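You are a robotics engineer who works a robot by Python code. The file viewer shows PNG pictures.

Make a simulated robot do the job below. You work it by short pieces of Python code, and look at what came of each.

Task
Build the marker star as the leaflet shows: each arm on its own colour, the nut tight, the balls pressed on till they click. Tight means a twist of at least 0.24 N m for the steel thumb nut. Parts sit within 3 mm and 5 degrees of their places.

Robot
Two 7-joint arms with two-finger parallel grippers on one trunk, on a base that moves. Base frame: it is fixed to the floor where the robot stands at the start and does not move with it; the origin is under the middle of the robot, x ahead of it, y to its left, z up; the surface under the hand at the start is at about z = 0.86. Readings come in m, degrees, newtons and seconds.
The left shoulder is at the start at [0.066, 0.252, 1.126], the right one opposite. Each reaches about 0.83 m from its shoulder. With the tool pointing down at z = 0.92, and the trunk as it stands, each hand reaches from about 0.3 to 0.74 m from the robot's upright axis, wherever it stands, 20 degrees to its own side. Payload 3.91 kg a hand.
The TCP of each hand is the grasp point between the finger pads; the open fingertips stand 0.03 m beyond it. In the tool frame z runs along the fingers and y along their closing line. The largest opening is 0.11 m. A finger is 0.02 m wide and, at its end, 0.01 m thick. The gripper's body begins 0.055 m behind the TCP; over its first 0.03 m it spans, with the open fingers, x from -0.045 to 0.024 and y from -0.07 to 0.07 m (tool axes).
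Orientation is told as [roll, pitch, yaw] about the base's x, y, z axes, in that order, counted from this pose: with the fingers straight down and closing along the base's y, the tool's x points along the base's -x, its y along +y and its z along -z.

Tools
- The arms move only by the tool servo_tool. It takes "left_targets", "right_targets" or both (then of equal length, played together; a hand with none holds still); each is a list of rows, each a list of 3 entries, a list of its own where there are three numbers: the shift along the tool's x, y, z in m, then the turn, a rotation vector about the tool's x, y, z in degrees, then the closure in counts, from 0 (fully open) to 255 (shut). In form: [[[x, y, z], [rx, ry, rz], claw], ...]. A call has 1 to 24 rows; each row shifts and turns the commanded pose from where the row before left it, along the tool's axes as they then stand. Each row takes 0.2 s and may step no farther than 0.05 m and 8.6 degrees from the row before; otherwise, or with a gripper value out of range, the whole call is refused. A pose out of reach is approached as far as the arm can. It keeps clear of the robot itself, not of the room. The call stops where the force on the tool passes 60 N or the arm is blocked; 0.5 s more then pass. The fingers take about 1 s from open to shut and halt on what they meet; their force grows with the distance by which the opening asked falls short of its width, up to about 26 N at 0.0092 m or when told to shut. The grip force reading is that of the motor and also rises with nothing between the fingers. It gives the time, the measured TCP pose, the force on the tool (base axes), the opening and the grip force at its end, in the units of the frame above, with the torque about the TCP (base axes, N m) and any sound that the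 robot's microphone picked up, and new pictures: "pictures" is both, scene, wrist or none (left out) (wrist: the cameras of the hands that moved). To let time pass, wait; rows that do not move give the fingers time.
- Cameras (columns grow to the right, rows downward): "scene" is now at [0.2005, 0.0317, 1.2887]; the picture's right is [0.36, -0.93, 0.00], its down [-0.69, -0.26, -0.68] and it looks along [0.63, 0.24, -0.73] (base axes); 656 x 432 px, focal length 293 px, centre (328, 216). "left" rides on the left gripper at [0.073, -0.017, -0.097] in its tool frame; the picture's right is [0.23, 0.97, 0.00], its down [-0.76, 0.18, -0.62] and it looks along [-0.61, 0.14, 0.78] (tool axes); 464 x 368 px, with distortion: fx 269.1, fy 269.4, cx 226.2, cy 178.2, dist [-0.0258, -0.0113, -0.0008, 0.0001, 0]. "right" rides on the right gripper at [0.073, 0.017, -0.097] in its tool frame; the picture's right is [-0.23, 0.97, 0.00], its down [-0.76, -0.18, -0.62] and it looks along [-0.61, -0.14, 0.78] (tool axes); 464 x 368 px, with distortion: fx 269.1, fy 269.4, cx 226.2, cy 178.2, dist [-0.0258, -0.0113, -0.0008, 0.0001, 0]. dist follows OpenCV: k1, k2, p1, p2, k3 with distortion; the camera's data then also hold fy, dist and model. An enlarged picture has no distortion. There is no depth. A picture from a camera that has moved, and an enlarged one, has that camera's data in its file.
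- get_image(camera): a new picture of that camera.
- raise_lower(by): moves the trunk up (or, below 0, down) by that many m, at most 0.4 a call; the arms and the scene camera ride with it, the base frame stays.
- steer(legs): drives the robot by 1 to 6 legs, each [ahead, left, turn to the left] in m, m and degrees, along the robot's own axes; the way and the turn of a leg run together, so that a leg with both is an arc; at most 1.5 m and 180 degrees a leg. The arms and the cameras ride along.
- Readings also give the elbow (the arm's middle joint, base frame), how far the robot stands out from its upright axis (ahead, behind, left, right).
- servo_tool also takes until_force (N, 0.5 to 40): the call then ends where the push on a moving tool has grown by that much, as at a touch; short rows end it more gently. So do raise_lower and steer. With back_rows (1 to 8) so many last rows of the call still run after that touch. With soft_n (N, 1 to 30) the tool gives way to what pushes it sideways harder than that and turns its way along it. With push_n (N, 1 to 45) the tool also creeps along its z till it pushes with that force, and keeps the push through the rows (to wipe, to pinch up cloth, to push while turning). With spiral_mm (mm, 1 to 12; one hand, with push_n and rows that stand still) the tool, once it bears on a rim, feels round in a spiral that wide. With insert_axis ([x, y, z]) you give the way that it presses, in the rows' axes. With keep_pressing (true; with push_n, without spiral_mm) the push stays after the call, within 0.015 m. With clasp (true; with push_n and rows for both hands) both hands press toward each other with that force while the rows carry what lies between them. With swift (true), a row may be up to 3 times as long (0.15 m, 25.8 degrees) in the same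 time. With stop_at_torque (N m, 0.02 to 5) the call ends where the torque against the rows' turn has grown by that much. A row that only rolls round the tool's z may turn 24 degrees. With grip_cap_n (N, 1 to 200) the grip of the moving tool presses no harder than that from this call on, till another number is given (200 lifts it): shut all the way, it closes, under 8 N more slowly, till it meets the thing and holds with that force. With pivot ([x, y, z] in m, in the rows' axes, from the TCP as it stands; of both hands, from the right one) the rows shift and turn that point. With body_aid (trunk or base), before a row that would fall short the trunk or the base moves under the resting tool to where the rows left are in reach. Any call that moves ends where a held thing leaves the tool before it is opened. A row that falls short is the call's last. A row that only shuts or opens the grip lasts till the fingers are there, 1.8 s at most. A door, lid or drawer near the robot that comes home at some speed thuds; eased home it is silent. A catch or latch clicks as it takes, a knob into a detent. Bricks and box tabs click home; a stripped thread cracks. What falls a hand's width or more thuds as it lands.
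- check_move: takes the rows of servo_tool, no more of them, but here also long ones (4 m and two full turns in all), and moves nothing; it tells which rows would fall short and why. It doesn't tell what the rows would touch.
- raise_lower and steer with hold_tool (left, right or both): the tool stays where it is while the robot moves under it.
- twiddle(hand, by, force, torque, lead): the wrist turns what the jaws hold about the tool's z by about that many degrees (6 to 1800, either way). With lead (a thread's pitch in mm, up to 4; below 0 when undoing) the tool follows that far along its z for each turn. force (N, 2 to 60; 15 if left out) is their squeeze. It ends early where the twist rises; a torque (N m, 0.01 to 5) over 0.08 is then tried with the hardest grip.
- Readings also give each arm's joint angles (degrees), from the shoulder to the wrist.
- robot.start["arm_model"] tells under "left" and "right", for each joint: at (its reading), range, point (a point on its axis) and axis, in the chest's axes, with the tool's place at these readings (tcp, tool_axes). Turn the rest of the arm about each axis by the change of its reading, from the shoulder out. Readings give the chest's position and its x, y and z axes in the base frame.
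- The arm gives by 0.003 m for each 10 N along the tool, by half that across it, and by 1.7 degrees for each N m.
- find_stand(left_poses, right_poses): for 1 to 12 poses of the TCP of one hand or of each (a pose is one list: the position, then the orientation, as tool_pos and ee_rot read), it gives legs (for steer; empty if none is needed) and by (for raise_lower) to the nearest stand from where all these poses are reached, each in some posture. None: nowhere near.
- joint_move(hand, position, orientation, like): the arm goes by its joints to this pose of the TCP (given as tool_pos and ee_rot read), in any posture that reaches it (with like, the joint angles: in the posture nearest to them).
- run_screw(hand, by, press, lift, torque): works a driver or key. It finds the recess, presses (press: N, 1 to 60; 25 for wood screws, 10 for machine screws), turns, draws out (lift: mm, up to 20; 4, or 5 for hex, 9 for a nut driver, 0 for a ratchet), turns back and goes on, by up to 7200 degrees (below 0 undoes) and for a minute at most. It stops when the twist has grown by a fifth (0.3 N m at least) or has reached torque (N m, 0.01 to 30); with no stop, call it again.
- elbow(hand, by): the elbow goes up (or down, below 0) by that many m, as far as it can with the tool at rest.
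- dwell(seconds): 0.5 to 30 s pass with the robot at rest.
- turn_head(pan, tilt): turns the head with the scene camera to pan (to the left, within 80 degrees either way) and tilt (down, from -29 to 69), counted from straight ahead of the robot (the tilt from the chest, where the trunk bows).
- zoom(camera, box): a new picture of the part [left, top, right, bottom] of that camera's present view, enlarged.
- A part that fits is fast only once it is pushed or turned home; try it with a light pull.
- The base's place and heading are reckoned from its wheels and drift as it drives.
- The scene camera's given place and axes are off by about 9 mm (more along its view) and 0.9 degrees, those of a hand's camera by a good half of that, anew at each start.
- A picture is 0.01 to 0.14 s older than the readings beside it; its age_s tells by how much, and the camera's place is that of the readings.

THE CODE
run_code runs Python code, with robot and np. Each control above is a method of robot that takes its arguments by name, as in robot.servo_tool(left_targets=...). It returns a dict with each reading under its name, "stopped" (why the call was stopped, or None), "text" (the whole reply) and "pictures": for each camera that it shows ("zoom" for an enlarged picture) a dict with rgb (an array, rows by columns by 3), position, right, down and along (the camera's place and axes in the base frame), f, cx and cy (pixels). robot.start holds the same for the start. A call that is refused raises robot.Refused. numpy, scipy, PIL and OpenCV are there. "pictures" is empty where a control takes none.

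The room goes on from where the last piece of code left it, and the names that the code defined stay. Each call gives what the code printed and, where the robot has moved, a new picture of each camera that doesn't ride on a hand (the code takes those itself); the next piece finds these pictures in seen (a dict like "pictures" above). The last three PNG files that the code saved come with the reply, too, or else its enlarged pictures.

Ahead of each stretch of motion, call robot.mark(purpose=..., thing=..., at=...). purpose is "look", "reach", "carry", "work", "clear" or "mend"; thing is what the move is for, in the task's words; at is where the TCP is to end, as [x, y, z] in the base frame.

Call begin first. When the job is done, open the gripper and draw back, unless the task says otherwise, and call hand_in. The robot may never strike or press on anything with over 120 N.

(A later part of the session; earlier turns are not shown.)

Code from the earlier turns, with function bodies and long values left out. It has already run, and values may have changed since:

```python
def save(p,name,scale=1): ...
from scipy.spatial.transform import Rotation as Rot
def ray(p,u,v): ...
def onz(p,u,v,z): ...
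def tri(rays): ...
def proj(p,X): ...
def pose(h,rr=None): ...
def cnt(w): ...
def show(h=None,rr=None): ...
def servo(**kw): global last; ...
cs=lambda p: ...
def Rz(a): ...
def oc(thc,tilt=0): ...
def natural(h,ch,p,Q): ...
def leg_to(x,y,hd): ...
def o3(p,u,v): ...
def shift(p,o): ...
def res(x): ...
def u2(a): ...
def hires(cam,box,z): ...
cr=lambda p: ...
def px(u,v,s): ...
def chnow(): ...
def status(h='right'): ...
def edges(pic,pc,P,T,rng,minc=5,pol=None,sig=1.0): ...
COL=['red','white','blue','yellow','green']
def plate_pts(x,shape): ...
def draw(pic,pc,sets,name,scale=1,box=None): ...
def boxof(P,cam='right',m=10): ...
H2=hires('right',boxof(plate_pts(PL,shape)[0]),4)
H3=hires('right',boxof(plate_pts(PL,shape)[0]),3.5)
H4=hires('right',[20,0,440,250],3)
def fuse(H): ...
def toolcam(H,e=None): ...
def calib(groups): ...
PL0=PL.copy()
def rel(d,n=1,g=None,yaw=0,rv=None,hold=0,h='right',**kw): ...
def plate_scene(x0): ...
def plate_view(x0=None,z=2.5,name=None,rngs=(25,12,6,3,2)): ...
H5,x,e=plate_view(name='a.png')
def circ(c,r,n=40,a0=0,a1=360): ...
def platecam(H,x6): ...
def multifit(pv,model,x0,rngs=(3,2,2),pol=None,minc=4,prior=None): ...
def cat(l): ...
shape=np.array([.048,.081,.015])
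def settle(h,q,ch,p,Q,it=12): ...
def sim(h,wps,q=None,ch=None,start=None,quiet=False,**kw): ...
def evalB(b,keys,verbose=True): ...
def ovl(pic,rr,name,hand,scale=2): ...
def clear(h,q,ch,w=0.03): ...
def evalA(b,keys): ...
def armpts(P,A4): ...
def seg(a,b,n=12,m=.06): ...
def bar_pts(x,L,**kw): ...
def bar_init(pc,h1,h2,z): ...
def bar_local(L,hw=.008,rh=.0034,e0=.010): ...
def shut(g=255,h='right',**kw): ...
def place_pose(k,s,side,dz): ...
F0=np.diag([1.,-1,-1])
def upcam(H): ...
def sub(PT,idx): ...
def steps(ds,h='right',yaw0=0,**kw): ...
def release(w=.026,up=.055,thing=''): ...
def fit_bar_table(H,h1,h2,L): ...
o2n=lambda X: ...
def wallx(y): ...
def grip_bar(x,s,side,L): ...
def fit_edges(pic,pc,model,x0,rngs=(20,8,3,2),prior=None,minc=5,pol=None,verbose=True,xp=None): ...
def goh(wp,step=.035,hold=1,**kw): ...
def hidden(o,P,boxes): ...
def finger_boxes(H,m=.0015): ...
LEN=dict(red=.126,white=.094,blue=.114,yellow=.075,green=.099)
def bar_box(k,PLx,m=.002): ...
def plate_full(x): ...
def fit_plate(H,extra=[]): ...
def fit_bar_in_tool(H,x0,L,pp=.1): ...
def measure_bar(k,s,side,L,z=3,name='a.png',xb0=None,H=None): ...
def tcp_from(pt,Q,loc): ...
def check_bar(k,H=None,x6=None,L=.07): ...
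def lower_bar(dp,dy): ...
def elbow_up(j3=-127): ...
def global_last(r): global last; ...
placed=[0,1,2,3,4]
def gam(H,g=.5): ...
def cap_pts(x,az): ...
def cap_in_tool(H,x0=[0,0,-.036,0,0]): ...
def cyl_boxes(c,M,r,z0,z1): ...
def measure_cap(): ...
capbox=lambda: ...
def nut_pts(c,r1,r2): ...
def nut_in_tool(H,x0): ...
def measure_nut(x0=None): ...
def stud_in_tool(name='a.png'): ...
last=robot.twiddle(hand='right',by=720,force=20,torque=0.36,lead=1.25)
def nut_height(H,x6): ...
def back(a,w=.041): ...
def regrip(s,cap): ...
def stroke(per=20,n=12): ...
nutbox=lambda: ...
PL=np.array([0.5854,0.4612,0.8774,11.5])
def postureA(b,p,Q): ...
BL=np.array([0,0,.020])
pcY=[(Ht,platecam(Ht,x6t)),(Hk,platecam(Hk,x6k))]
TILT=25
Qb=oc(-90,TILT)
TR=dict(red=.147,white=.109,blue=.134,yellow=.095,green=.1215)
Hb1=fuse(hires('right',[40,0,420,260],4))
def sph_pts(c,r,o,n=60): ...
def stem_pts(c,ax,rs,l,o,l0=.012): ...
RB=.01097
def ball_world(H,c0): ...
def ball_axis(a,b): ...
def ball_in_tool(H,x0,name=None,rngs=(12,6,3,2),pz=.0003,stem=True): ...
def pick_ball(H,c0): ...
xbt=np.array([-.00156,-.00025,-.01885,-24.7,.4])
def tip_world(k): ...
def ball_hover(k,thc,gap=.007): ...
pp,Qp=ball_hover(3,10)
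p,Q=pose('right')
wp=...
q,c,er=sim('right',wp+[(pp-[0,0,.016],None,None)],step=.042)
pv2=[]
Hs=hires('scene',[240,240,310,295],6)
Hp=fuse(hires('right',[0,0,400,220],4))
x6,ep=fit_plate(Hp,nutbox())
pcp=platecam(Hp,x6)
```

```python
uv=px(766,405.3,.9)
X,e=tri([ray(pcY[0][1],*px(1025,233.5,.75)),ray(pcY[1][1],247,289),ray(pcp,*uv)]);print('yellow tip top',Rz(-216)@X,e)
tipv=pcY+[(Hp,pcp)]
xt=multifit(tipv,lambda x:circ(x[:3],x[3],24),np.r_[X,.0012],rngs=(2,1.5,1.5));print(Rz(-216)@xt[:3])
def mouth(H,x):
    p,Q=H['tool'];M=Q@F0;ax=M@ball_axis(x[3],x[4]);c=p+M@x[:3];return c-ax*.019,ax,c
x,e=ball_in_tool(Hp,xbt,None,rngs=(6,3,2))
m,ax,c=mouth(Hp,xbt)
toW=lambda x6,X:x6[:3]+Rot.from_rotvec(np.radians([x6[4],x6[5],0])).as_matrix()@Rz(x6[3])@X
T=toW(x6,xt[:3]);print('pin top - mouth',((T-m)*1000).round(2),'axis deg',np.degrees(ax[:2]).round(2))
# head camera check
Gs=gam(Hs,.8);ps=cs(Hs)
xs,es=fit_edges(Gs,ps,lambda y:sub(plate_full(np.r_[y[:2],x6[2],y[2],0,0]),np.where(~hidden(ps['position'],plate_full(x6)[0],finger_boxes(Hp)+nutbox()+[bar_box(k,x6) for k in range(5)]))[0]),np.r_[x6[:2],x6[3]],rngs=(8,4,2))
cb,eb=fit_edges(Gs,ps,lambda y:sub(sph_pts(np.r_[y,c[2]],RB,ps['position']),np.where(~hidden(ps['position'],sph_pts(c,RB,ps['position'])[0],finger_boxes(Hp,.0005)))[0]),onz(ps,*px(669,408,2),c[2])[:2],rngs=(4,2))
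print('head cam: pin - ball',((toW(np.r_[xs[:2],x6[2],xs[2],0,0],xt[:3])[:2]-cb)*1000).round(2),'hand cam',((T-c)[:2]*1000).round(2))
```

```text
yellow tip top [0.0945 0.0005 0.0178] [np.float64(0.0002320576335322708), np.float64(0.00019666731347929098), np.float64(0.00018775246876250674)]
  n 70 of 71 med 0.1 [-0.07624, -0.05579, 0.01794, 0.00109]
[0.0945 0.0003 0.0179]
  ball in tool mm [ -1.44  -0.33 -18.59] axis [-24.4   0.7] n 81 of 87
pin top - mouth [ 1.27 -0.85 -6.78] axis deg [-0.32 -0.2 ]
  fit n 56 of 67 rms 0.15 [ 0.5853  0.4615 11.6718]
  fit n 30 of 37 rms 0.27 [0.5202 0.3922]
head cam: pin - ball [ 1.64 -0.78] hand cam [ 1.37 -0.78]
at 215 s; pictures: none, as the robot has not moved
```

```python
TIP={3:xt[:3].copy()}
steps([([.00135,-.0008,-.0025],None),([0,0,-.002],None),([0,0,0],None)])
def ball_offset(k,name='a.png',refit=True):
    H=fuse(hires('right',[0,0,464,230],4));p,Q=H['tool'];m,ax,c=mouth(H,xbt)
    x6,ep=fit_plate(H,nutbox()+[(c,np.eye(3),[-.012,-.012,-.02],[.012,.012,.012])]);T=toW(x6,TIP[k])
    print('  pin top - mouth',((T-m)*1000).round(2))
    if refit:
        x,e=ball_in_tool(H,xbt,None,rngs=(12,6,3,2),pz=.0002);m2,ax2,c2=mouth(H,x);print('  refit: pin top - mouth',((T-m2)*1000).round(2),'axis deg',np.degrees(ax2[:2]).round(1))
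    if name: draw(gam(H,.8),cr(H),[(ep[0][ep[2]],(255,0,255)),(T[None],(255,0,0))],name,.8)
    return T-m,H,x6
d,H,x6=ball_offset(3)
```

```text
right pos [0.5315, 0.3918, 0.9325] rot [0.3, -24.5, -170.2] F [-0.6, 0.0, 0.2] T [-0.03, -0.03, 0.02] w 0.0202 gf 25.8 q [92.8, 30.0, -109.4, 74.1, -63.8, 75.8, 67.8] elb [0.5563, 0.1258, 1.2213]
 t 215.6 stopped None ["right joints allow a turn about the tool's z of: [120.0, -240.0]"]
  fit n 40 of 148 rms 0.54 [ 0.5869  0.46    0.8779 11.1598 -0.3679 -0.1898]
  pin top - mouth [ 0.18  0.17 -1.45]
  ball in tool mm [ -1.43  -0.33 -18.58] axis [-24.4   0.8] n 81 of 87
  refit: pin top - mouth [ 0.05  0.12 -1.64] axis deg [ 0.2 -0.5]
at 216 s; pictures: scene, a.png
```

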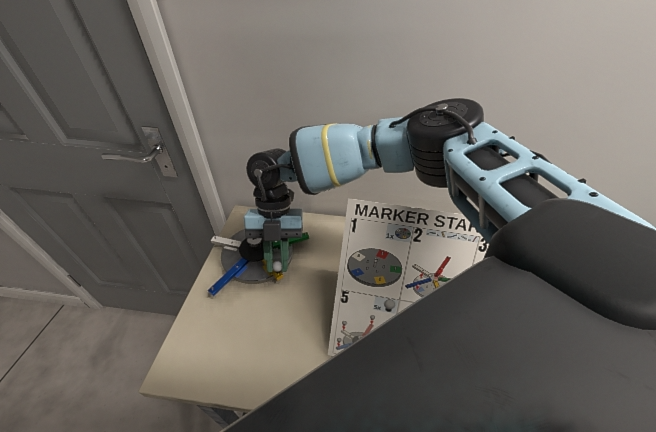

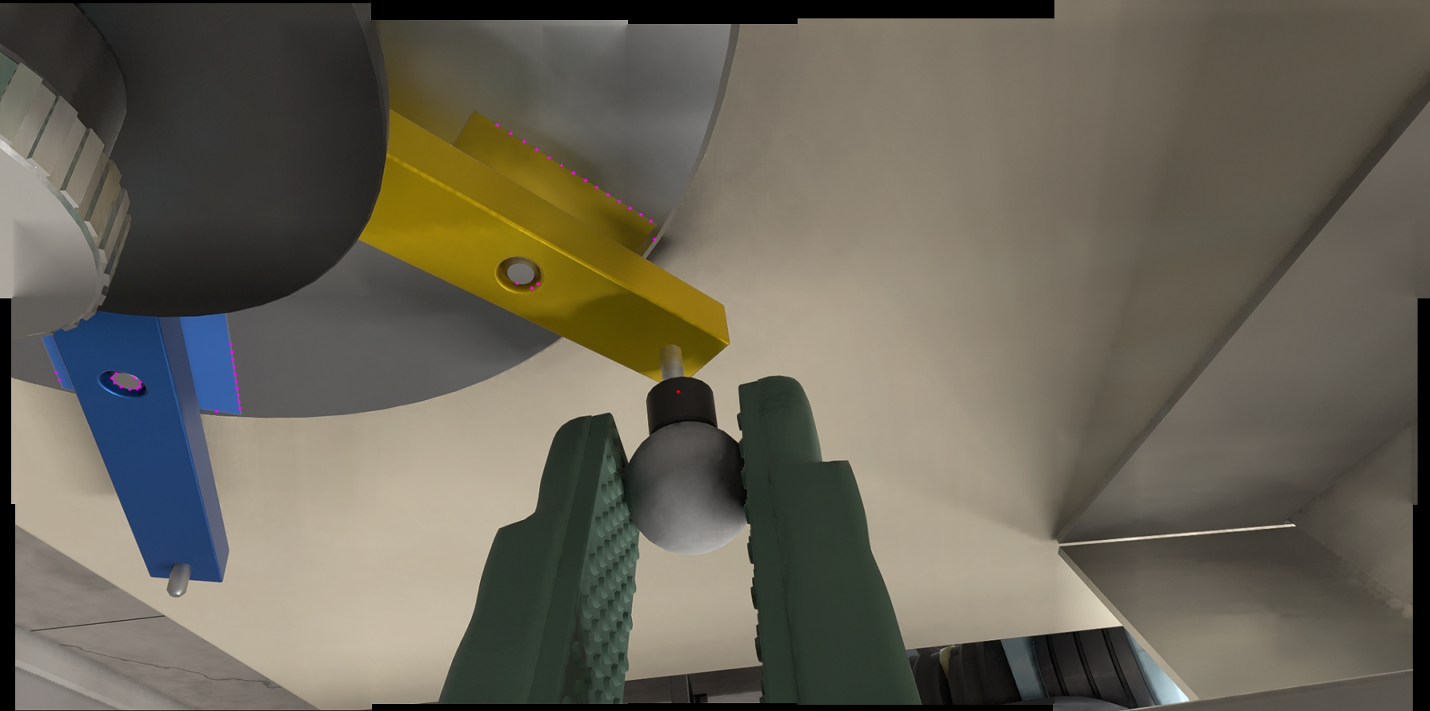

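```python
def rim_local(o):
    a=np.linspace(0,360,180,endpoint=False);u=np.array([u2(t) for t in a]);v=o-u*.084;rad=(v*u).sum(1);el=v[:,2]
    top=-rad>el;P=np.where(top[:,None],u*.08347+[0,0,-.00025],u*.08497+[0,0,-.00168]);T=np.c_[-u[:,1],u[:,0],0*a]
    return P,T
EXTRA={}
def star_model(o):
    P,T=plate_full(np.zeros(6));n0=len(P);Pr,Tr=rim_local(o)
    L=[(P,T),(Pr,Tr)]+list(EXTRA.values());P,T=cat(L)
    flat=np.zeros(len(P),bool);flat[:280]=True;flat[n0:n0+len(Pr)]=True
    small=np.zeros(len(P),bool);small[280:n0]=True
    return P,T,flat,small
def M6(x): return Rot.from_rotvec(np.radians([x[4],x[5],0])).as_matrix()@Rz(x[3])
balls_on=[]
def fit_star(H,extra=[],pc=None):
    pc=pc or cr(H);x0=np.r_[PL,0,0];G=gam(H,.75);P,T,flat,small=star_model(Rz(-PL[3])@(pc['position']-PL[:3]))
    Pw=P@M6(x0).T+x0[:3];uv=proj(pc,Pw);h,w=H['rgb'].shape[:2]
    bb=[(tip_world(k),np.eye(3),[-.013,-.013,-.0005],[.013,.013,.032]) for k in balls_on]
    hid=hidden(pc['position'],Pw,finger_boxes(H,.002)+extra+nutbox()+bb)|(flat&hidden(pc['position'],Pw,[bar_box(k,x0,.0015) for k in placed]))|(uv[:,0]<15)|(uv[:,1]<30)|(uv[:,0]>w-15)|(uv[:,1]>h-15)|((Pw-pc['position'])@pc['along']<.03)
    def mod(idx): return lambda x:(P[idx]@M6(x).T+x[:3],T[idx]@M6(x).T)
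    i1=np.where(~hid&~small)[0];i2=np.where(~hid)[0];best=None;pr=np.array([.0015,.0015,.0006,.15,.1,.1])
    for dx in ([0,0],[1,0],[-1,0],[0,1],[0,-1]):
        x=x0.copy();x[:2]+=np.array(dx)*.0013
        x,e=fit_edges(G,pc,mod(i1),x,rngs=(12,6),prior=pr/3,minc=2,xp=x0,verbose=False)
        x,e=fit_edges(G,pc,mod(i2),x,rngs=(3,2,1.5),prior=pr,minc=2,xp=x0,verbose=False)
        r=((proj(pc,mod(i2)(x)[0])-e[0])*e[1]).sum(1)[e[2]];sc=np.exp(-r**2/.5).sum()
        if best is None or sc>best[0]: best=(sc,x,e,np.sqrt(np.mean(r**2)))
    print('  star fit',best[1],'n',best[2][2].sum(),'of',len(i2),'rms',best[3].round(2));return best[1],best[2]
LEN.update(red=.1265,white=.0885,blue=.1135,yellow=.0742,green=.101)
def ball_offset(k,name='a.png',refit=True,H=None):
    H=H or fuse(hires('right',[0,0,464,230],4));p,Q=H['tool'];m,ax,c=mouth(H,xbt)
    x6,ep=fit_star(H,[(c,np.eye(3),[-.012,-.012,-.02],[.012,.012,.012])]);T=toW(x6,TIP[k])
    print('  pin top - mouth',((T-m)*1000).round(2))
    if refit:
        x,e=ball_in_tool(H,xbt,None,rngs=(12,6,3,2),pz=.0002);m2,ax2,c2=mouth(H,x);print('  refit: pin top - mouth',((T-m2)*1000).round(2),'axis deg',np.degrees(ax2[:2]).round(1))
    if name: draw(gam(H,.8),cr(H),[(ep[0][ep[2]],(255,0,255)),(T[None],(255,0,0))],name,.8)
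    return T-m,H,x6
_=ball_offset(3,None,False,Hp)
d,H,x6=ball_offset(3,H=H)
```

```text
star fit [ 0.5868  0.4605  0.8778 11.5403 -0.02   -0.0413] n 91 of 97 rms 0.38
  pin top - mouth [ 1.16 -0.83 -6.96]
  star fit [ 0.5861  0.4614  0.8766 11.6838 -0.0538  0.023 ] n 84 of 90 rms 0.37
  pin top - mouth [ 0.09  0.86 -2.92]
  ball in tool mm [ -1.43  -0.33 -18.58] axis [-24.4   0.8] n 81 of 87
  refit: pin top - mouth [-0.04  0.81 -3.12] axis deg [ 0.2 -0.5]
at 216 s; pictures: a.png
```

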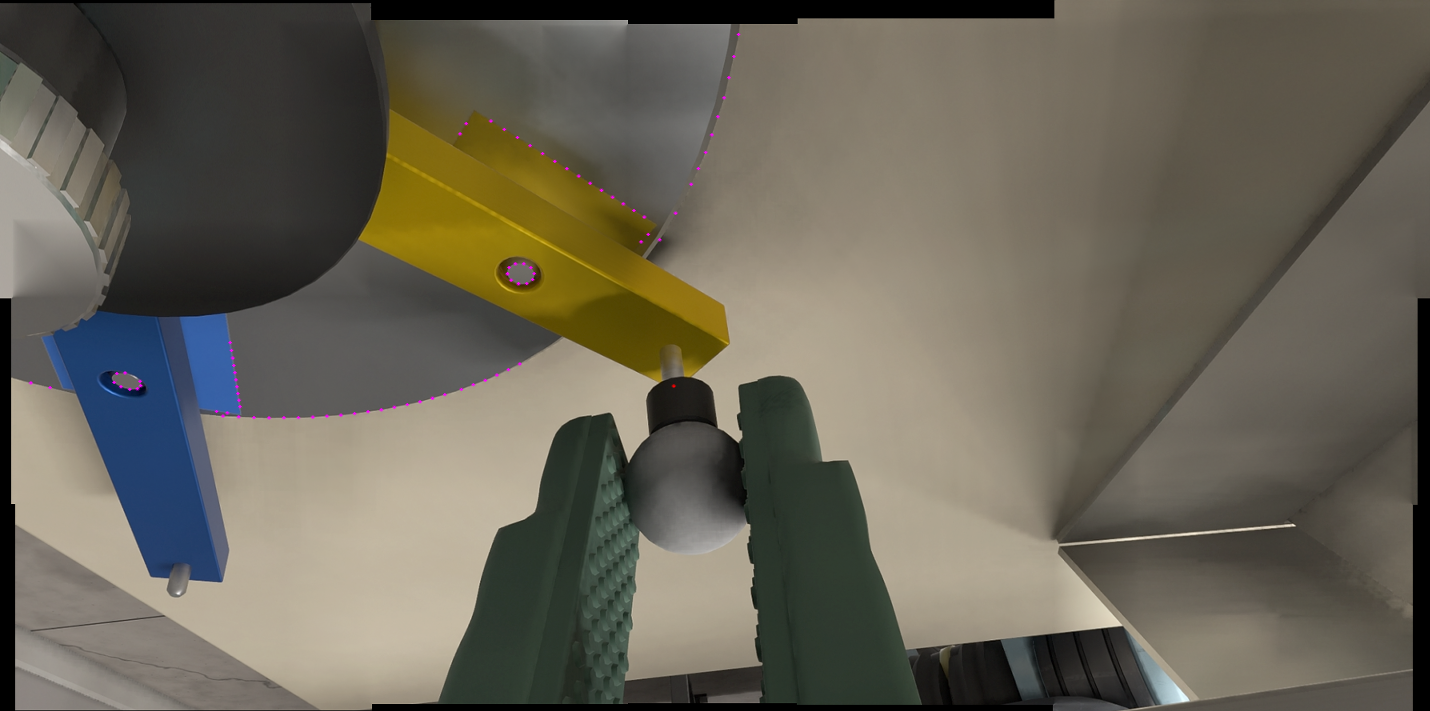

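```python
robot.mark(purpose="work",thing="the first ball, pressed onto the yellow arm",at=(pose('right')[0]-[0,0,.011]).round(4).tolist())
steps([([0,.0007,-.0008],None)]+[([0,0,-.002],None)]*7,until_force=10)
d,H,x6=ball_offset(3)
```

```text
right pos [0.5327, 0.3927, 0.9223] rot [0.3, -24.7, -170.2] F [-0.4, 0.8, 1.3] T [-0.01, 0.01, -0.01] w 0.0202 gf 25.7 q [91.5, 29.3, -109.4, 72.6, -64.0, 75.4, 67.0] elb [0.5551, 0.125, 1.2173]
 t 218.0 stopped stopped in row 8 (right hand): the force on the tool changed by as much as was asked; the commanded pose now lies on the row's line, as far along as the tool got ["right joints allow a turn about the tool's z of: [110.0, -240.0]", 'heard: snap', "stopped in row 8 (right hand): the force on the tool changed by as much as was asked; the commanded pose now lies on the row's line, as far along as the tool got"]
  star fit [ 0.5865  0.4603  0.8765 11.6446 -0.0835  0.035 ] n 87 of 89 rms 0.38
  pin top - mouth [-0.1   0.04  7.72]
  ball in tool mm [ -1.45  -0.33 -18.6 ] axis [-24.4   0.7] n 80 of 87
  refit: pin top - mouth [-0.2   0.02  7.53] axis deg [ 0.3 -0.3]
at 218 s; pictures: scene, a.png
```

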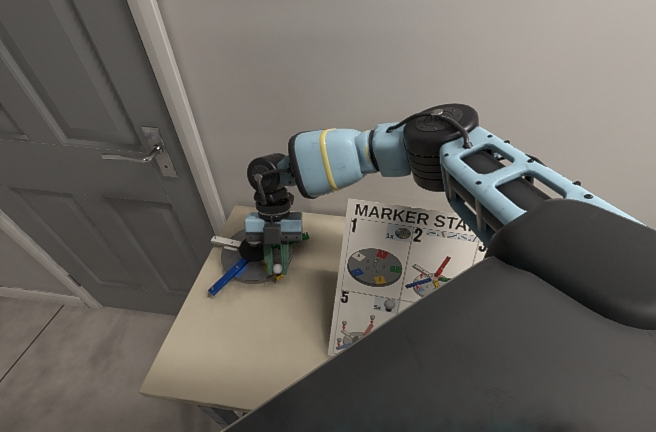

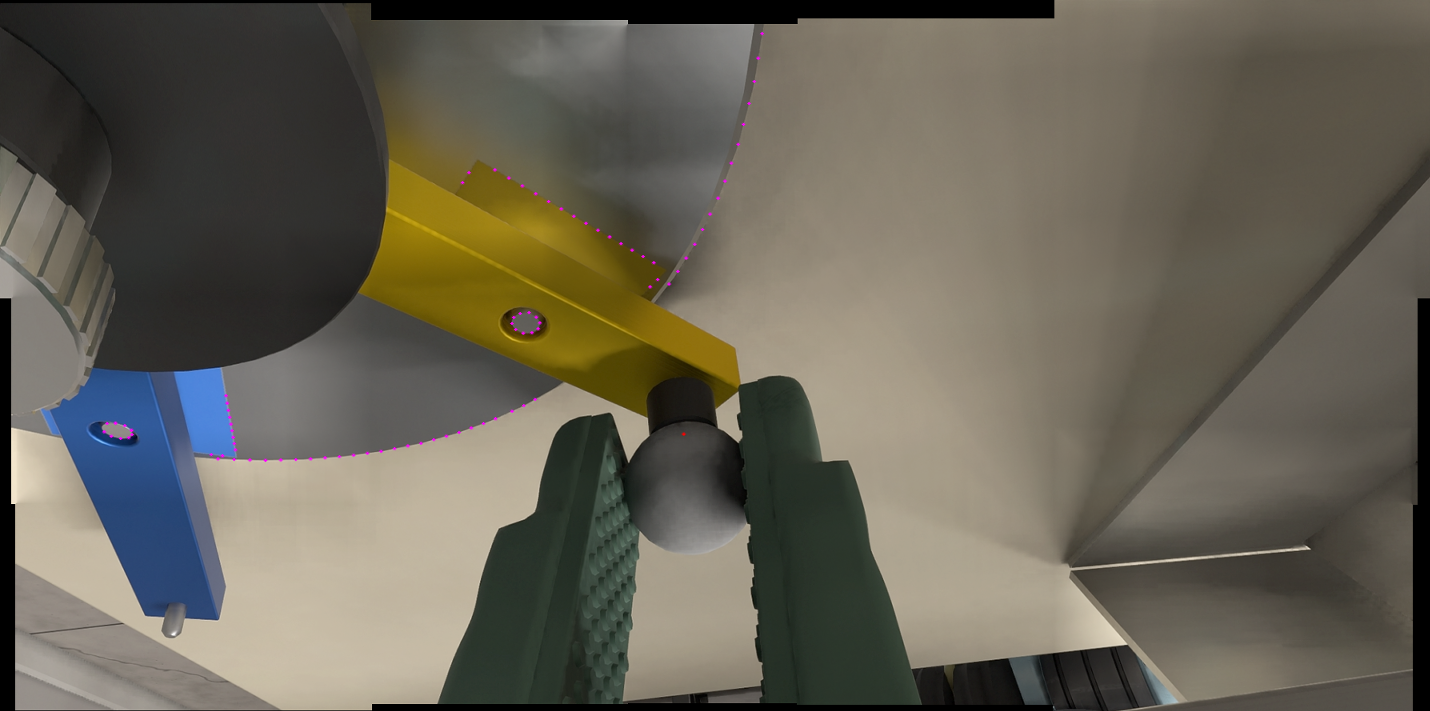

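```python
robot.mark(purpose="work",thing="the first ball, tried with a light pull",at=(pose('right')[0]+[0,0,.001]).round(4).tolist())
steps([([0,0,.001],None),([0,0,0],None),([0,0,0],None)])
d,H,x6=ball_offset(3,refit=False)
```

```text
right pos [0.5327, 0.3927, 0.9223] rot [0.3, -24.7, -170.2] F [0.3, 0.9, -2.6] T [-0.02, -0.02, -0.04] w 0.0202 gf 26.7 q [91.6, 29.3, -109.4, 72.7, -64.1, 75.3, 67.1] elb [0.5551, 0.125, 1.2173]
 t 218.7 stopped None ["right joints allow a turn about the tool's z of: [110.0, -240.0]"]
  star fit [ 0.5864  0.4604  0.8765 11.6326 -0.0765  0.0485] n 86 of 89 rms 0.36
  pin top - mouth [-0.11  0.04  7.7 ]
at 219 s; pictures: scene, a.png
```

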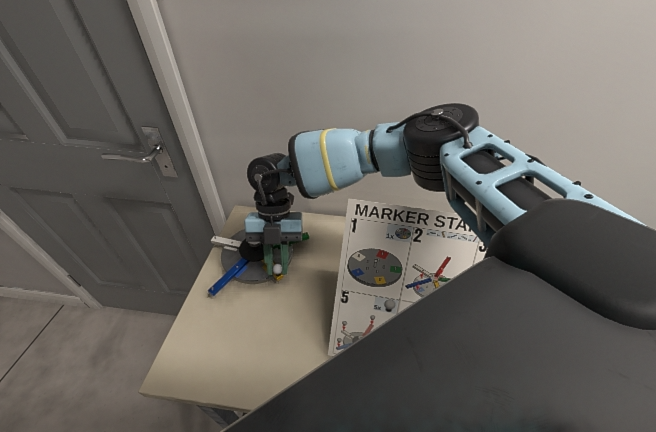

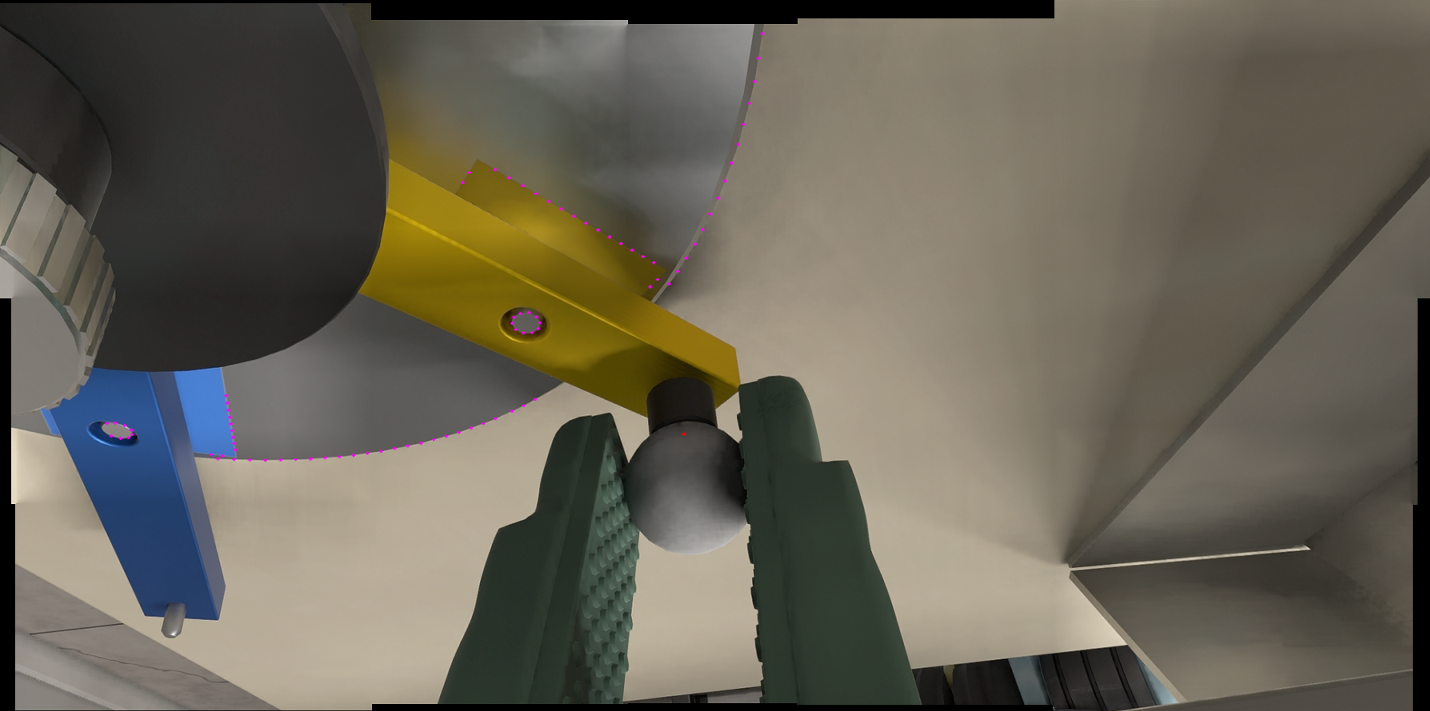

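```python
Hy_last,x6y_last=H,x6
release(w=.036,thing="the first ball",up=.05);status();balls_on=[3]
Hv=fuse(hires('right',[0,0,464,260],4));x6v,_=fit_star(Hv);save(gam(Hv,.8),'c.png',.75)
BALL={4:np.array([.6131,-.2117,.89]),3:np.array([.569,-.2126,.89]),2:np.array([.525,-.2135,.89]),1:np.array([.481,-.2144,.89])}
def to_ball(i,first,thing):
    g=tcp_from(BALL[i],Qb,BL);hov=g-Qb[:,2]*.032
    robot.mark(purpose="reach",thing=thing,at=g.round(4).tolist())
    wp=first+[([0.645,-0.13,1.06],oc(-90,22),None)]+([([0.60,-0.25,1.03],Qb,None)] if i<=2 else [])+[(hov+[0,-.005,.05],Qb,None),(hov,Qb,None)]
    q,c,er=sim('right',wp+[(g,None,None)],step=.042);assert c.min()>.025 and er<.001
    goh(wp,step=.042,hold=1)
    return fuse(hires('right',[120,20,400,220],4))
Hb=to_ball(4,[([0.625,0.32,1.03],oc(-70,15),None)],"the second ball")
xbt=pick_ball(Hb,BALL[4])
```

```text
right pos [0.5316, 0.3917, 0.9718] rot [-0.2, -24.6, -170.0] F [0.2, 0.4, 0.0] T [0.01, -0.02, -0.02] w 0.0361 gf 0.0 q [96.3, 31.8, -107.7, 77.5, -62.8, 78.6, 70.1] elb [0.5604, 0.1165, 1.2424]
 t 220.2 stopped None ["right joints allow a turn about the tool's z of: [120.0, -240.0]"]
 clear(arm-leaf,tool-leaf,wall) [0.049 0.09  0.079] swivel 76 chest [0.0566 0.2121 1.2591]
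  star fit [ 0.5873  0.4604  0.877  11.7059 -0.1313 -0.1669] n 93 of 96 rms 0.3
 sim rows 27 min clear [0.042 0.04  0.064] at [18 11  3] end q [ 132.  128. -124.   79.  -83.   82.   86.] sw 98 err 0.0
right pos [0.6129, -0.2326, 0.9402] rot [-0.2, -24.8, 90.1] F [-0.4, -0.6, -0.1] T [-0.02, 0.02, 0.04] w 0.0361 gf 0.1 q [127.5, 127.1, -118.3, 79.2, -81.6, 84.5, 85.7] elb [0.309, -0.2733, 1.1571]
 t 226.5 stopped None ["right joints allow a turn about the tool's z of: [90.0, -250.0]"]
 clear(arm-leaf,tool-leaf,wall) [0.088 0.104 0.111] swivel 98 chest [0.0565 0.212  1.2593]
  fit n 54 of 60 rms 0.24 [ 0.6142 -0.2124  0.8898]
 sim rows 4 min clear [0.081 0.102 0.108] at [3 3 3] end q [ 131.  127. -125.   78.  -82.   81.   85.] sw 96 err 0.0002
right pos [0.6142, -0.2211, 0.9078] rot [0.1, -25.1, 90.0] F [-0.4, 0.0, 0.3] T [-0.04, 0.0, 0.0] w 0.0324 gf 0.1 q [130.1, 126.5, -125.0, 77.8, -81.2, 79.9, 84.9] elb [0.3152, -0.2725, 1.1487]
 t 227.7 stopped None ["right joints allow a turn about the tool's z of: [90.0, -250.0]"]
 clear(arm-leaf,tool-leaf,wall) [0.081 0.102 0.108] swivel 95 chest [0.0567 0.212  1.2592]
  ball in tool mm [ -0.42  -0.5  -18.84] axis [-25.1  -0.1] n 119 of 122
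right pos [0.6141, -0.2211, 0.9078] rot [0.1, -25.1, 90.0] F [-0.6, 0.0, 0.1] T [-0.02, -0.01, 0.0] w 0.0202 gf 26.0 q [130.1, 126.5, -125.0, 77.8, -81.2, 79.9, 84.9] elb [0.3152, -0.2725, 1.1487]
 t 228.3 stopped None ["right joints allow a turn about the tool's z of: [90.0, -250.0]"]
  ball in tool mm [ -0.44  -0.23 -18.62] axis [-24.8   0.2] n 85 of 88
right pos [0.6139, -0.2205, 0.9419] rot [0.1, -25.1, 90.0] F [-1.6, -1.3, 0.1] T [0.01, -0.03, 0.03] w 0.0199 gf 25.8 q [127.3, 126.8, -118.3, 81.1, -81.2, 84.0, 87.7] elb [0.3098, -0.2719, 1.1594]
 t 229.3 stopped None ["right joints allow a turn about the tool's z of: [80.0, -260.0]"]
  ball in tool mm [ -0.37  -0.27 -18.51] axis [-24.6   0.5] n 80 of 85
at 229 s; pictures: scene, c.png, a.png, b.png
```

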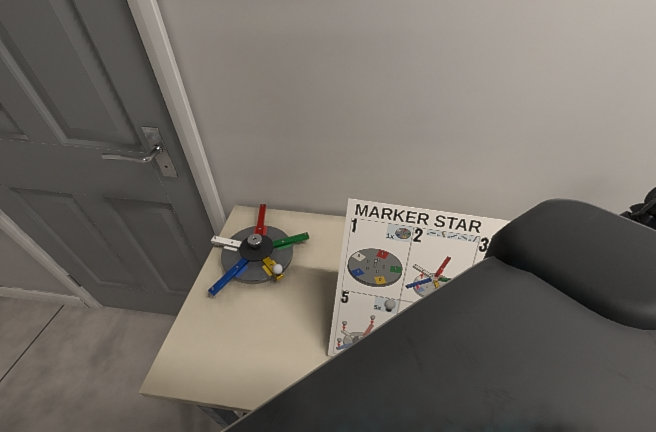

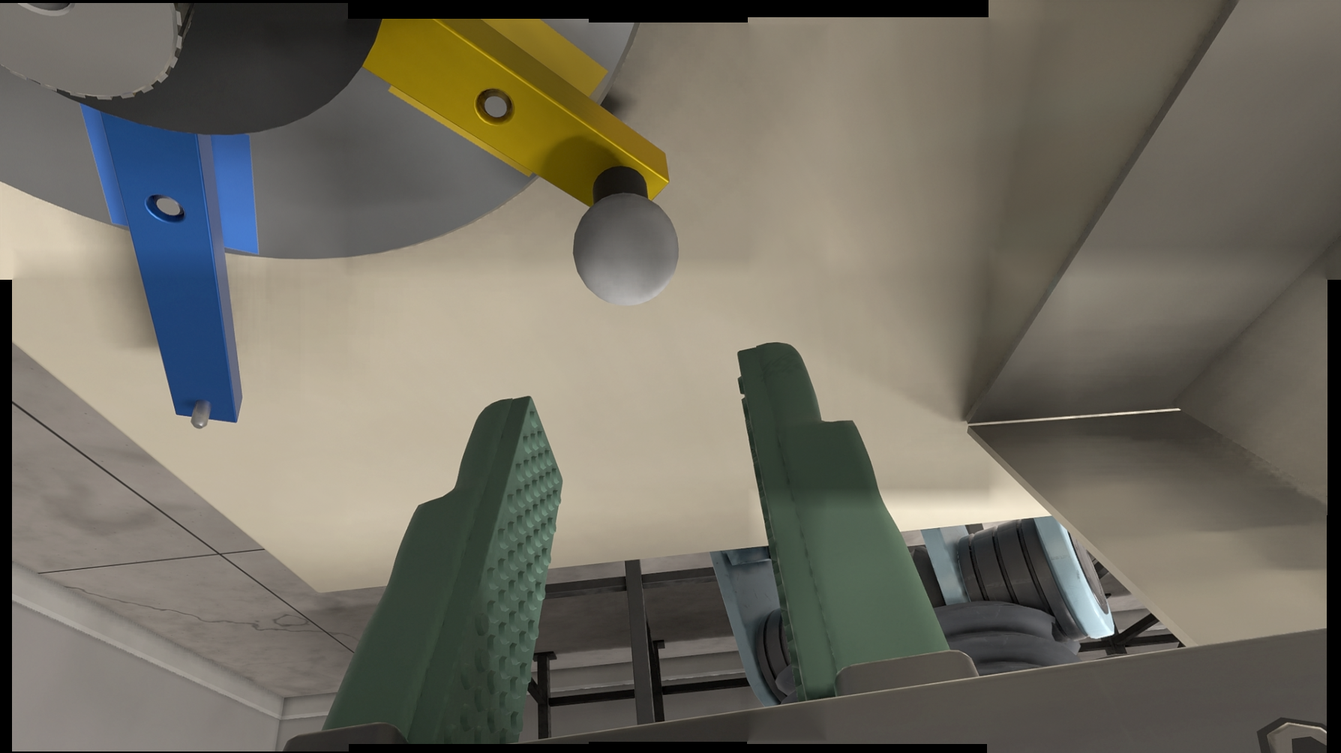

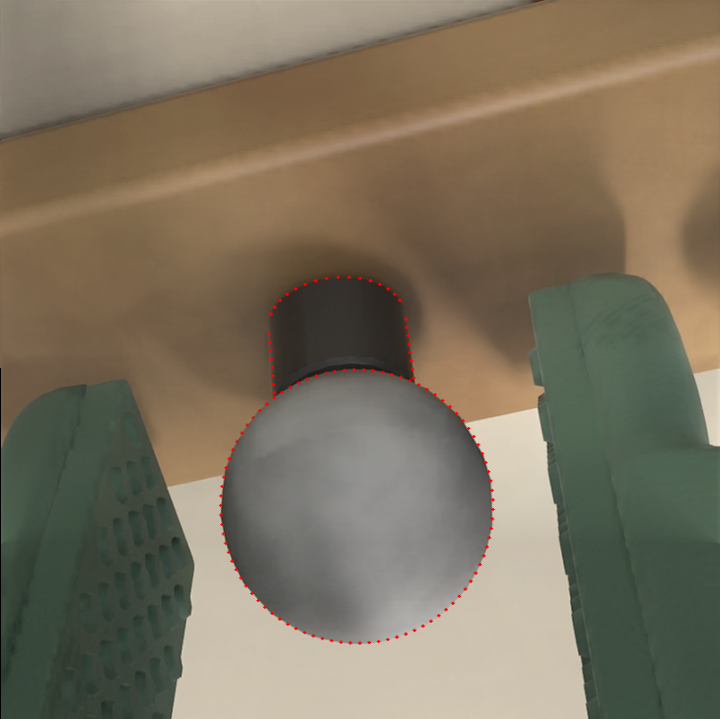

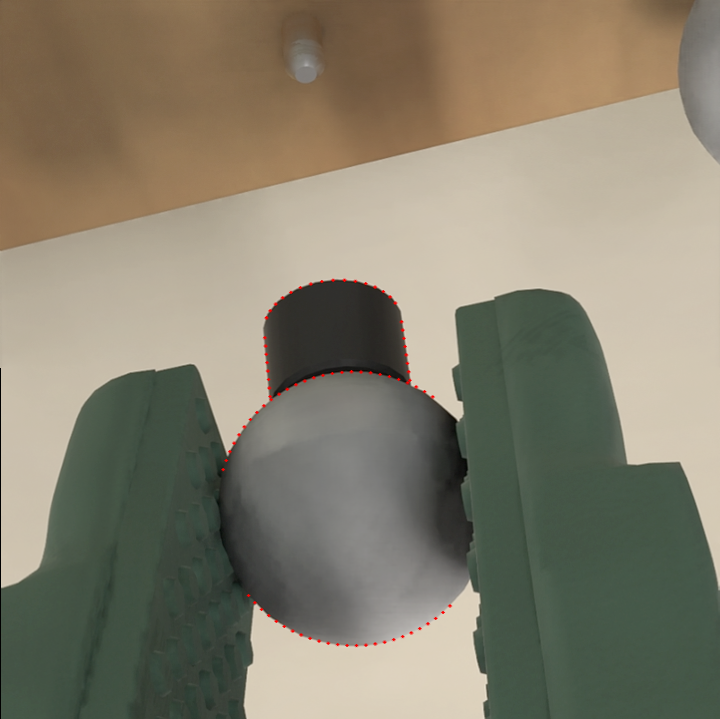

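```python
xbt=np.array([-.00044,-.00025,-.01866,-24.8,.3])
def pin_pts(X,o): 
    return cat([circ(X,.00109,20),stem_pts(np.array(X),[0,0,1],.00222,.008,o,l0=.003)])
xs_=multifit([(Hp,pcp)],lambda x:stem_pts(TIP[3],[0,0,1],x[0],x[1],pcp['position'],l0=.003),[.0022,.008],rngs=(3,2))
def find_tip(k,H,x6):
    pc=platecam(H,x6);G=gam(H,.7);X0=TR[COL[k]]*u2(72*k);best=None
    mod=lambda x:pin_pts([x[0],x[1],.01795],pc['position'])
    for dx in [(a,b) for a in(-1,0,1) for b in(-1,0,1)]:
        x,e=fit_edges(G,pc,mod,X0[:2]+np.array(dx)*.0008,rngs=(4,2,1.5),minc=2,verbose=False)
        r=((proj(pc,mod(x)[0])-e[0])*e[1]).sum(1)[e[2]];sc=np.exp(-r**2/.5).sum()
        if best is None or sc>best[0]:best=(sc,x)
    TIP[k]=np.r_[best[1],.01795];print('  tip',COL[k],(Rz(-72*k)@TIP[k]*1000).round(2),'score',round(best[0]))
    c=proj(pc,TIP[k]);draw(G,pc,[(mod(best[1])[0],(255,0,0))],'b.png',3,box=(c[0]-110,c[1]-110,c[0]+110,c[1]+90))
def carry_ball(k,thc,mid,thing):
    pp,Qp=ball_hover(k,thc,.0065)
    robot.mark(purpose="carry",thing=thing,at=(pp-[0,0,.014]).round(4).tolist())
    p,Q=pose('right')
    wp=[(p+[0.01,-0.005,.07],None,None)]+([([0.60,-0.24,1.04],None,None)] if p[0]<.55 else [])+[([0.65,-0.11,1.06],oc(-90,22),None)]+mid+[(pp+[0,0,.055],Qp,None),(pp,Qp,None)]
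    q,c,er=sim('right',wp+[(pp-[0,0,.016],None,None)],step=.042)
    if not(c.min()>.016 and er<.001): return None
    goh(wp,step=.042,hold=2)
    return first_offset(k)
def first_offset(k):
    H=fuse(hires('right',[0,0,464,250],4));m,ax,c=mouth(H,xbt)
    x6,ep=fit_star(H,[(c,np.eye(3),[-.012,-.012,-.02],[.012,.012,.012])]);find_tip(k,H,x6)
    T=toW(x6,TIP[k]);print('  pin top - mouth',((T-m)*1000).round(2),'axis',np.degrees(ax[:2]).round(1));ball_in_tool(H,xbt,None,rngs=(8,3,2),pz=.0002)
    draw(gam(H,.8),cr(H),[(ep[0][ep[2]],(255,0,255)),(T[None],(255,0,0))],'a.png',.75)
    return T-m,H,x6
out=carry_ball(4,-68,[([0.645,0.2,1.02],oc(-76,24),None)],"the second ball, to the green arm")
```

```text
n 28 of 28 med 0.23 [0.00204, 0.00805]
 sim rows 19 min clear [0.043 0.06  0.036] at [ 7 11 18] end q [  98.   47. -121.   80.  -61.   43.  126.] sw 65 err 0.0
right pos [0.6493, 0.3483, 0.9383] rot [0.0, -24.8, 111.6] F [-0.3, 0.1, 0.0] T [-0.02, 0.05, -0.01] w 0.0199 gf 26.3 q [98.0, 48.1, -117.5, 81.3, -63.6, 45.5, 128.5] elb [0.5705, 0.0201, 1.2454]
 t 233.6 stopped None ["right joints allow a turn about the tool's z of: [60.0, -300.0]"]
 clear(arm-leaf,tool-leaf,wall) [0.069 0.104 0.034] swivel 68 chest [0.0563 0.2118 1.2596]
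  star fit [ 0.586   0.4597  0.877  11.7408 -0.0918 -0.0028] n 107 of 108 rms 0.34
  tip green [121.32  -0.84  17.95] score 23
  pin top - mouth [-1.   -1.72 -6.63] axis [-0.3 -0.1]
  ball in tool mm [ -0.29  -0.28 -18.39] axis [-24.6   0.3] n 79 of 85
at 234 s; pictures: scene, b.png, a.png
```

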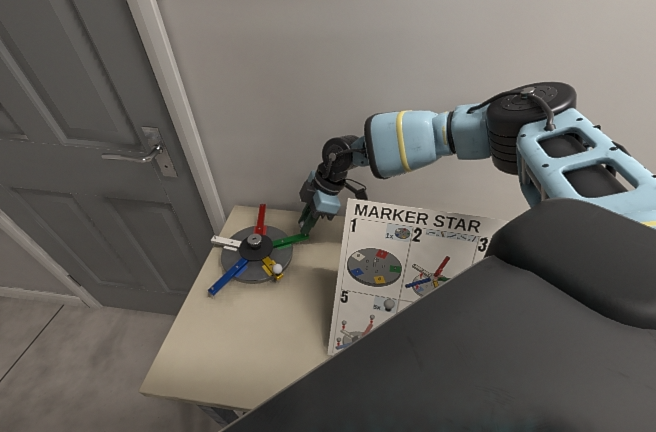

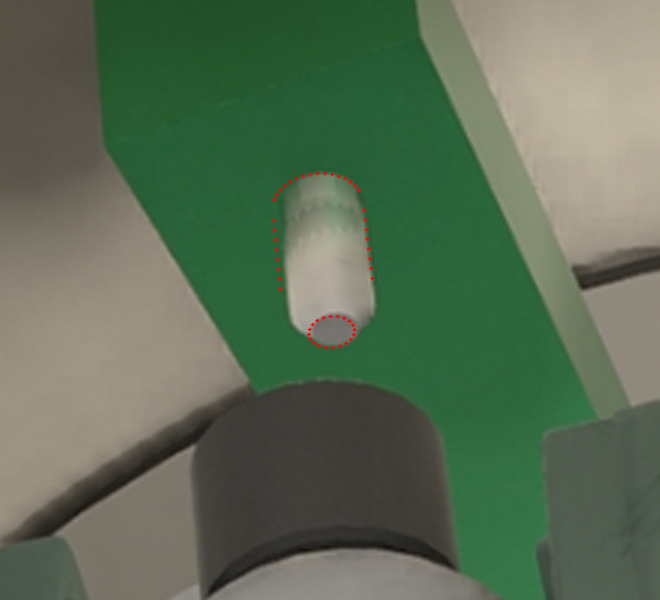

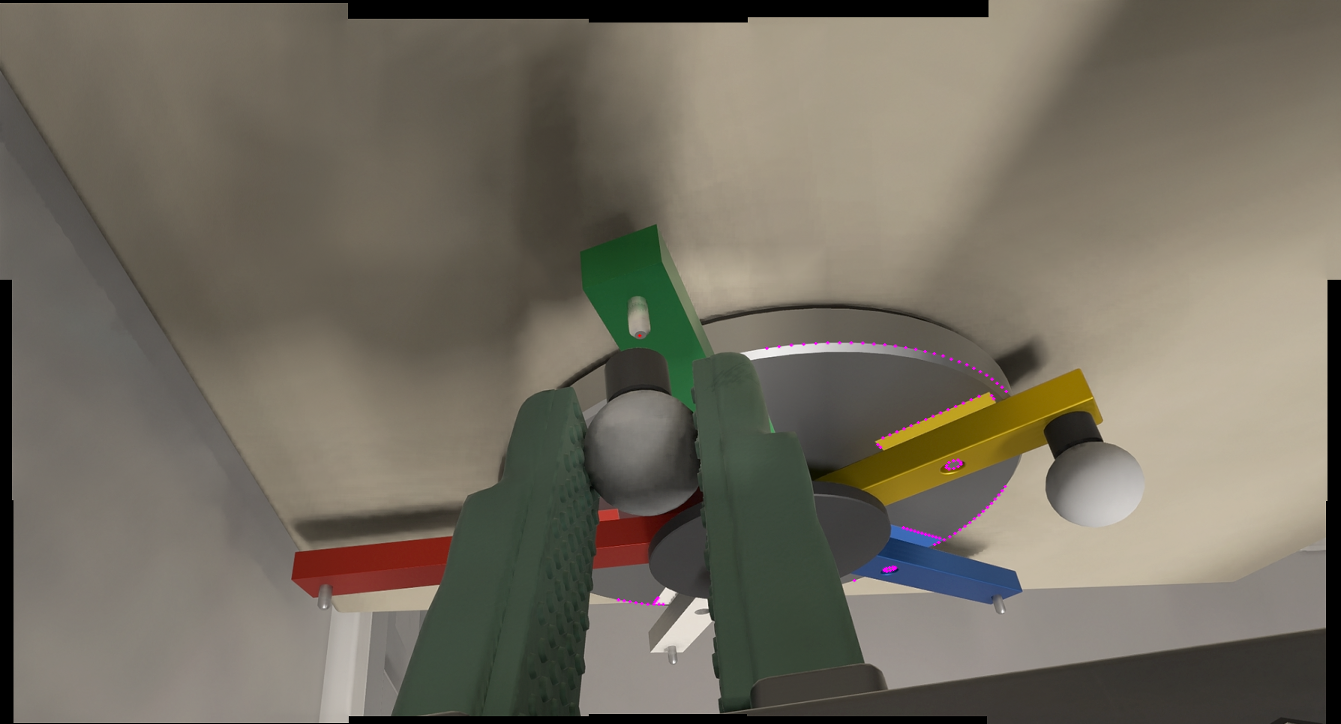

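```python
def pin_pts(X,o): 
    return cat([circ(X,.00109,20),stem_pts(np.array(X),[0,0,1],.00203,.008,o,l0=.003)])
d,H,x6=out;Hgr,x6gr=H,x6;find_tip(4,H,x6);d=toW(x6,TIP[4])-mouth(H,xbt)[0];print(d*1000)
def press_ball(k,d,thing,meas=None):
    meas=meas or ball_offset
    dz=d[2]+.0025
    steps([([d[0]*.85,d[1]*.85,dz*.55],None),([0,0,dz*.45],None),([0,0,0],None)])
    d,H,x6=meas(k,None,False)
    assert np.linalg.norm(d[:2])<.0014 and d[2]<-.0008
    robot.mark(purpose="work",thing=thing+", pressed on till it clicks",at=(pose('right')[0]+[0,0,d[2]-.008]).round(4).tolist())
    tot=-d[2]+.008+.0042-.0008
    steps([([d[0]*.85,d[1]*.85,-.0008],None)]+[([0,0,-tot/7],None)]*7,until_force=10);status()
    snap='snap' in last['text']
    d,H,x6=meas(k)
    if snap and d[2]>.007:
        robot.mark(purpose="work",thing=thing+", tried with a light pull",at=(pose('right')[0]+[0,0,.001]).round(4).tolist())
        steps([([0,0,(last['right_force'][2]+2.7)/3900],None),([0,0,0],None),([0,0,0],None)])
        d,H,x6=meas(k,None,False)
    return d,H,x6
d,H,x6=press_ball(4,d,"the second ball")
```

```text
tip green [121.38  -1.03  17.95] score 39
[-1.1348 -1.8733 -6.6262]
right pos [0.6481, 0.3462, 0.934] rot [0.1, -24.8, 111.6] F [0.3, -0.2, -0.7] T [-0.01, 0.03, 0.01] w 0.0199 gf 26.1 q [97.7, 48.3, -117.6, 81.6, -63.8, 45.0, 128.4] elb [0.5687, 0.018, 1.244]
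 t 234.4 stopped None ["right joints allow a turn about the tool's z of: [60.0, -300.0]"]
  star fit [ 0.5859  0.46    0.8772 11.6677 -0.0564  0.0497] n 103 of 106 rms 0.33
  pin top - mouth [ 0.    0.01 -2.83]
right pos [0.6473, 0.3469, 0.9233] rot [0.1, -25.0, 111.5] F [-0.2, -0.7, 8.4] T [0.0, 0.09, 0.02] w 0.0199 gf 26.0 q [96.0, 47.6, -117.2, 80.2, -63.4, 44.2, 127.2] elb [0.5709, 0.0217, 1.2401]
 t 236.2 stopped None ["right joints allow a turn about the tool's z of: [60.0, -300.0]", 'heard: snap']
 clear(arm-leaf,tool-leaf,wall) [0.063 0.104 0.037] swivel 68 chest [0.0542 0.2114 1.2611]
  star fit [ 0.5854  0.4599  0.877  11.6929 -0.1052  0.0547] n 102 of 104 rms 0.33
  pin top - mouth [ 0.17 -0.3   8.08]
  ball in tool mm [ -0.32  -0.29 -18.44] axis [-24.6   0.2] n 77 of 85
  refit: pin top - mouth [ 0.19 -0.14  7.93] axis deg [ 0.1 -0.4]
right pos [0.6474, 0.3469, 0.9233] rot [0.1, -25.0, 111.5] F [-0.3, -0.3, 3.5] T [0.02, 0.08, 0.02] w 0.0199 gf 26.0 q [96.1, 47.7, -117.3, 80.3, -63.5, 44.3, 127.4] elb [0.5709, 0.0217, 1.2401]
 t 236.9 stopped None ["right joints allow a turn about the tool's z of: [60.0, -300.0]"]
  star fit [ 0.5853  0.4602  0.877  11.6844 -0.0284  0.057 ] n 101 of 105 rms 0.32
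  pin top - mouth [-0.02 -0.12  7.89]
at 237 s; pictures: scene, b.png, a.png
```

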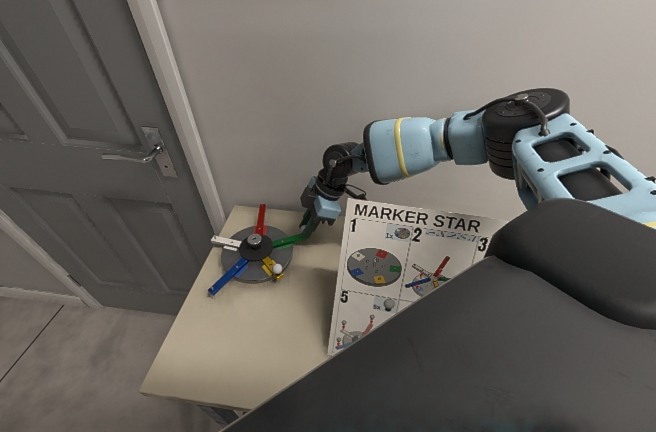

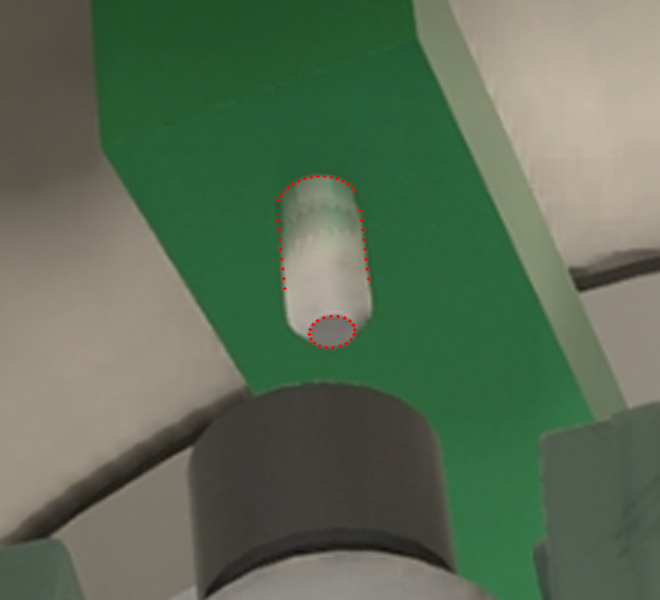

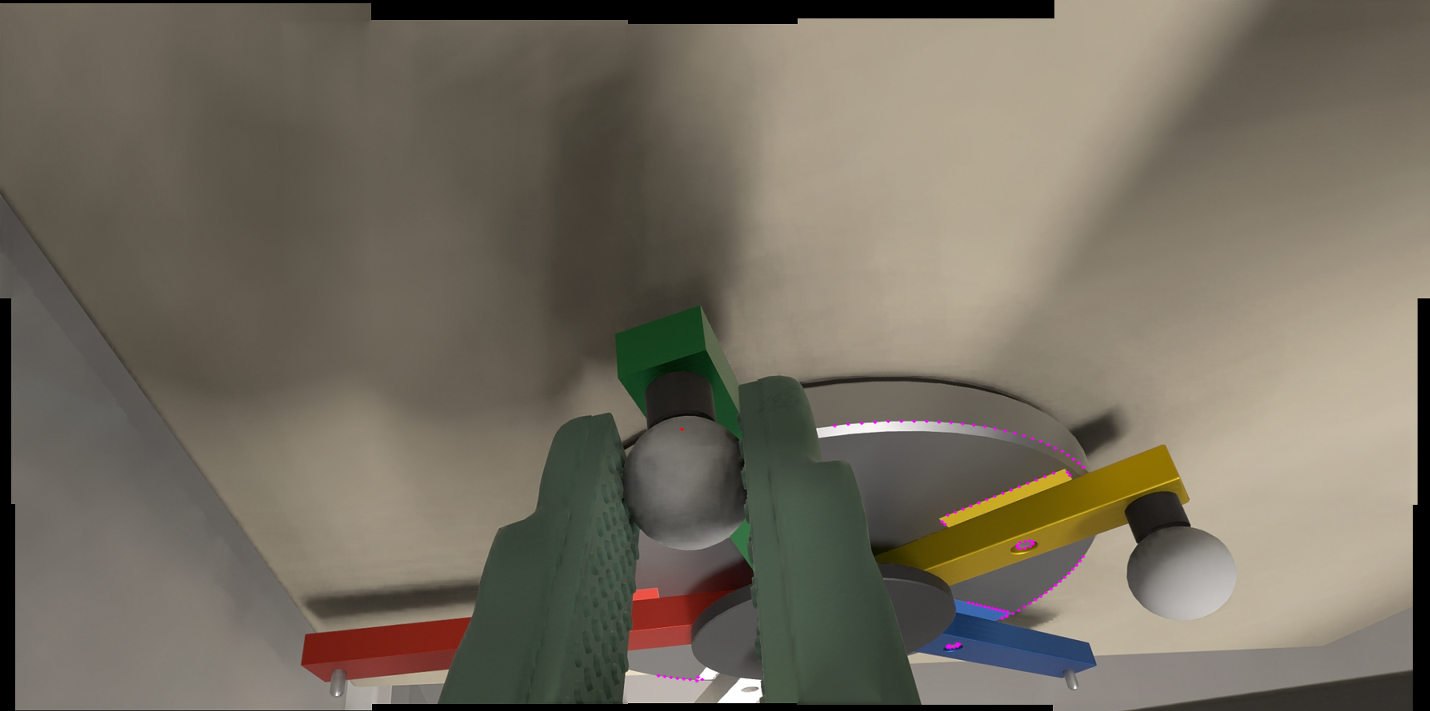

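```python
steps([([0,0,.0012],None),([0,0,.0012],None),([0,0,0],None),([0,0,0],None)])
d,H,x6=ball_offset(4,None,False)
```

```text
right pos [0.6474, 0.347, 0.9234] rot [0.0, -24.8, 111.5] F [-0.3, 0.7, -2.9] T [0.02, 0.02, 0.01] w 0.0199 gf 25.8 q [96.3, 47.7, -117.4, 80.6, -63.7, 44.3, 127.7] elb [0.5723, 0.0227, 1.2396]
 t 237.8 stopped None ["right joints allow a turn about the tool's z of: [60.0, -300.0]"]
  star fit [ 0.5854  0.4598  0.8772 11.6991 -0.0788 -0.0123] n 102 of 104 rms 0.33
  pin top - mouth [ 0.18 -0.28  8.03]
at 238 s; pictures: scene, 1187_zoom.png, 1188_zoom.png, 1189_zoom.png
```

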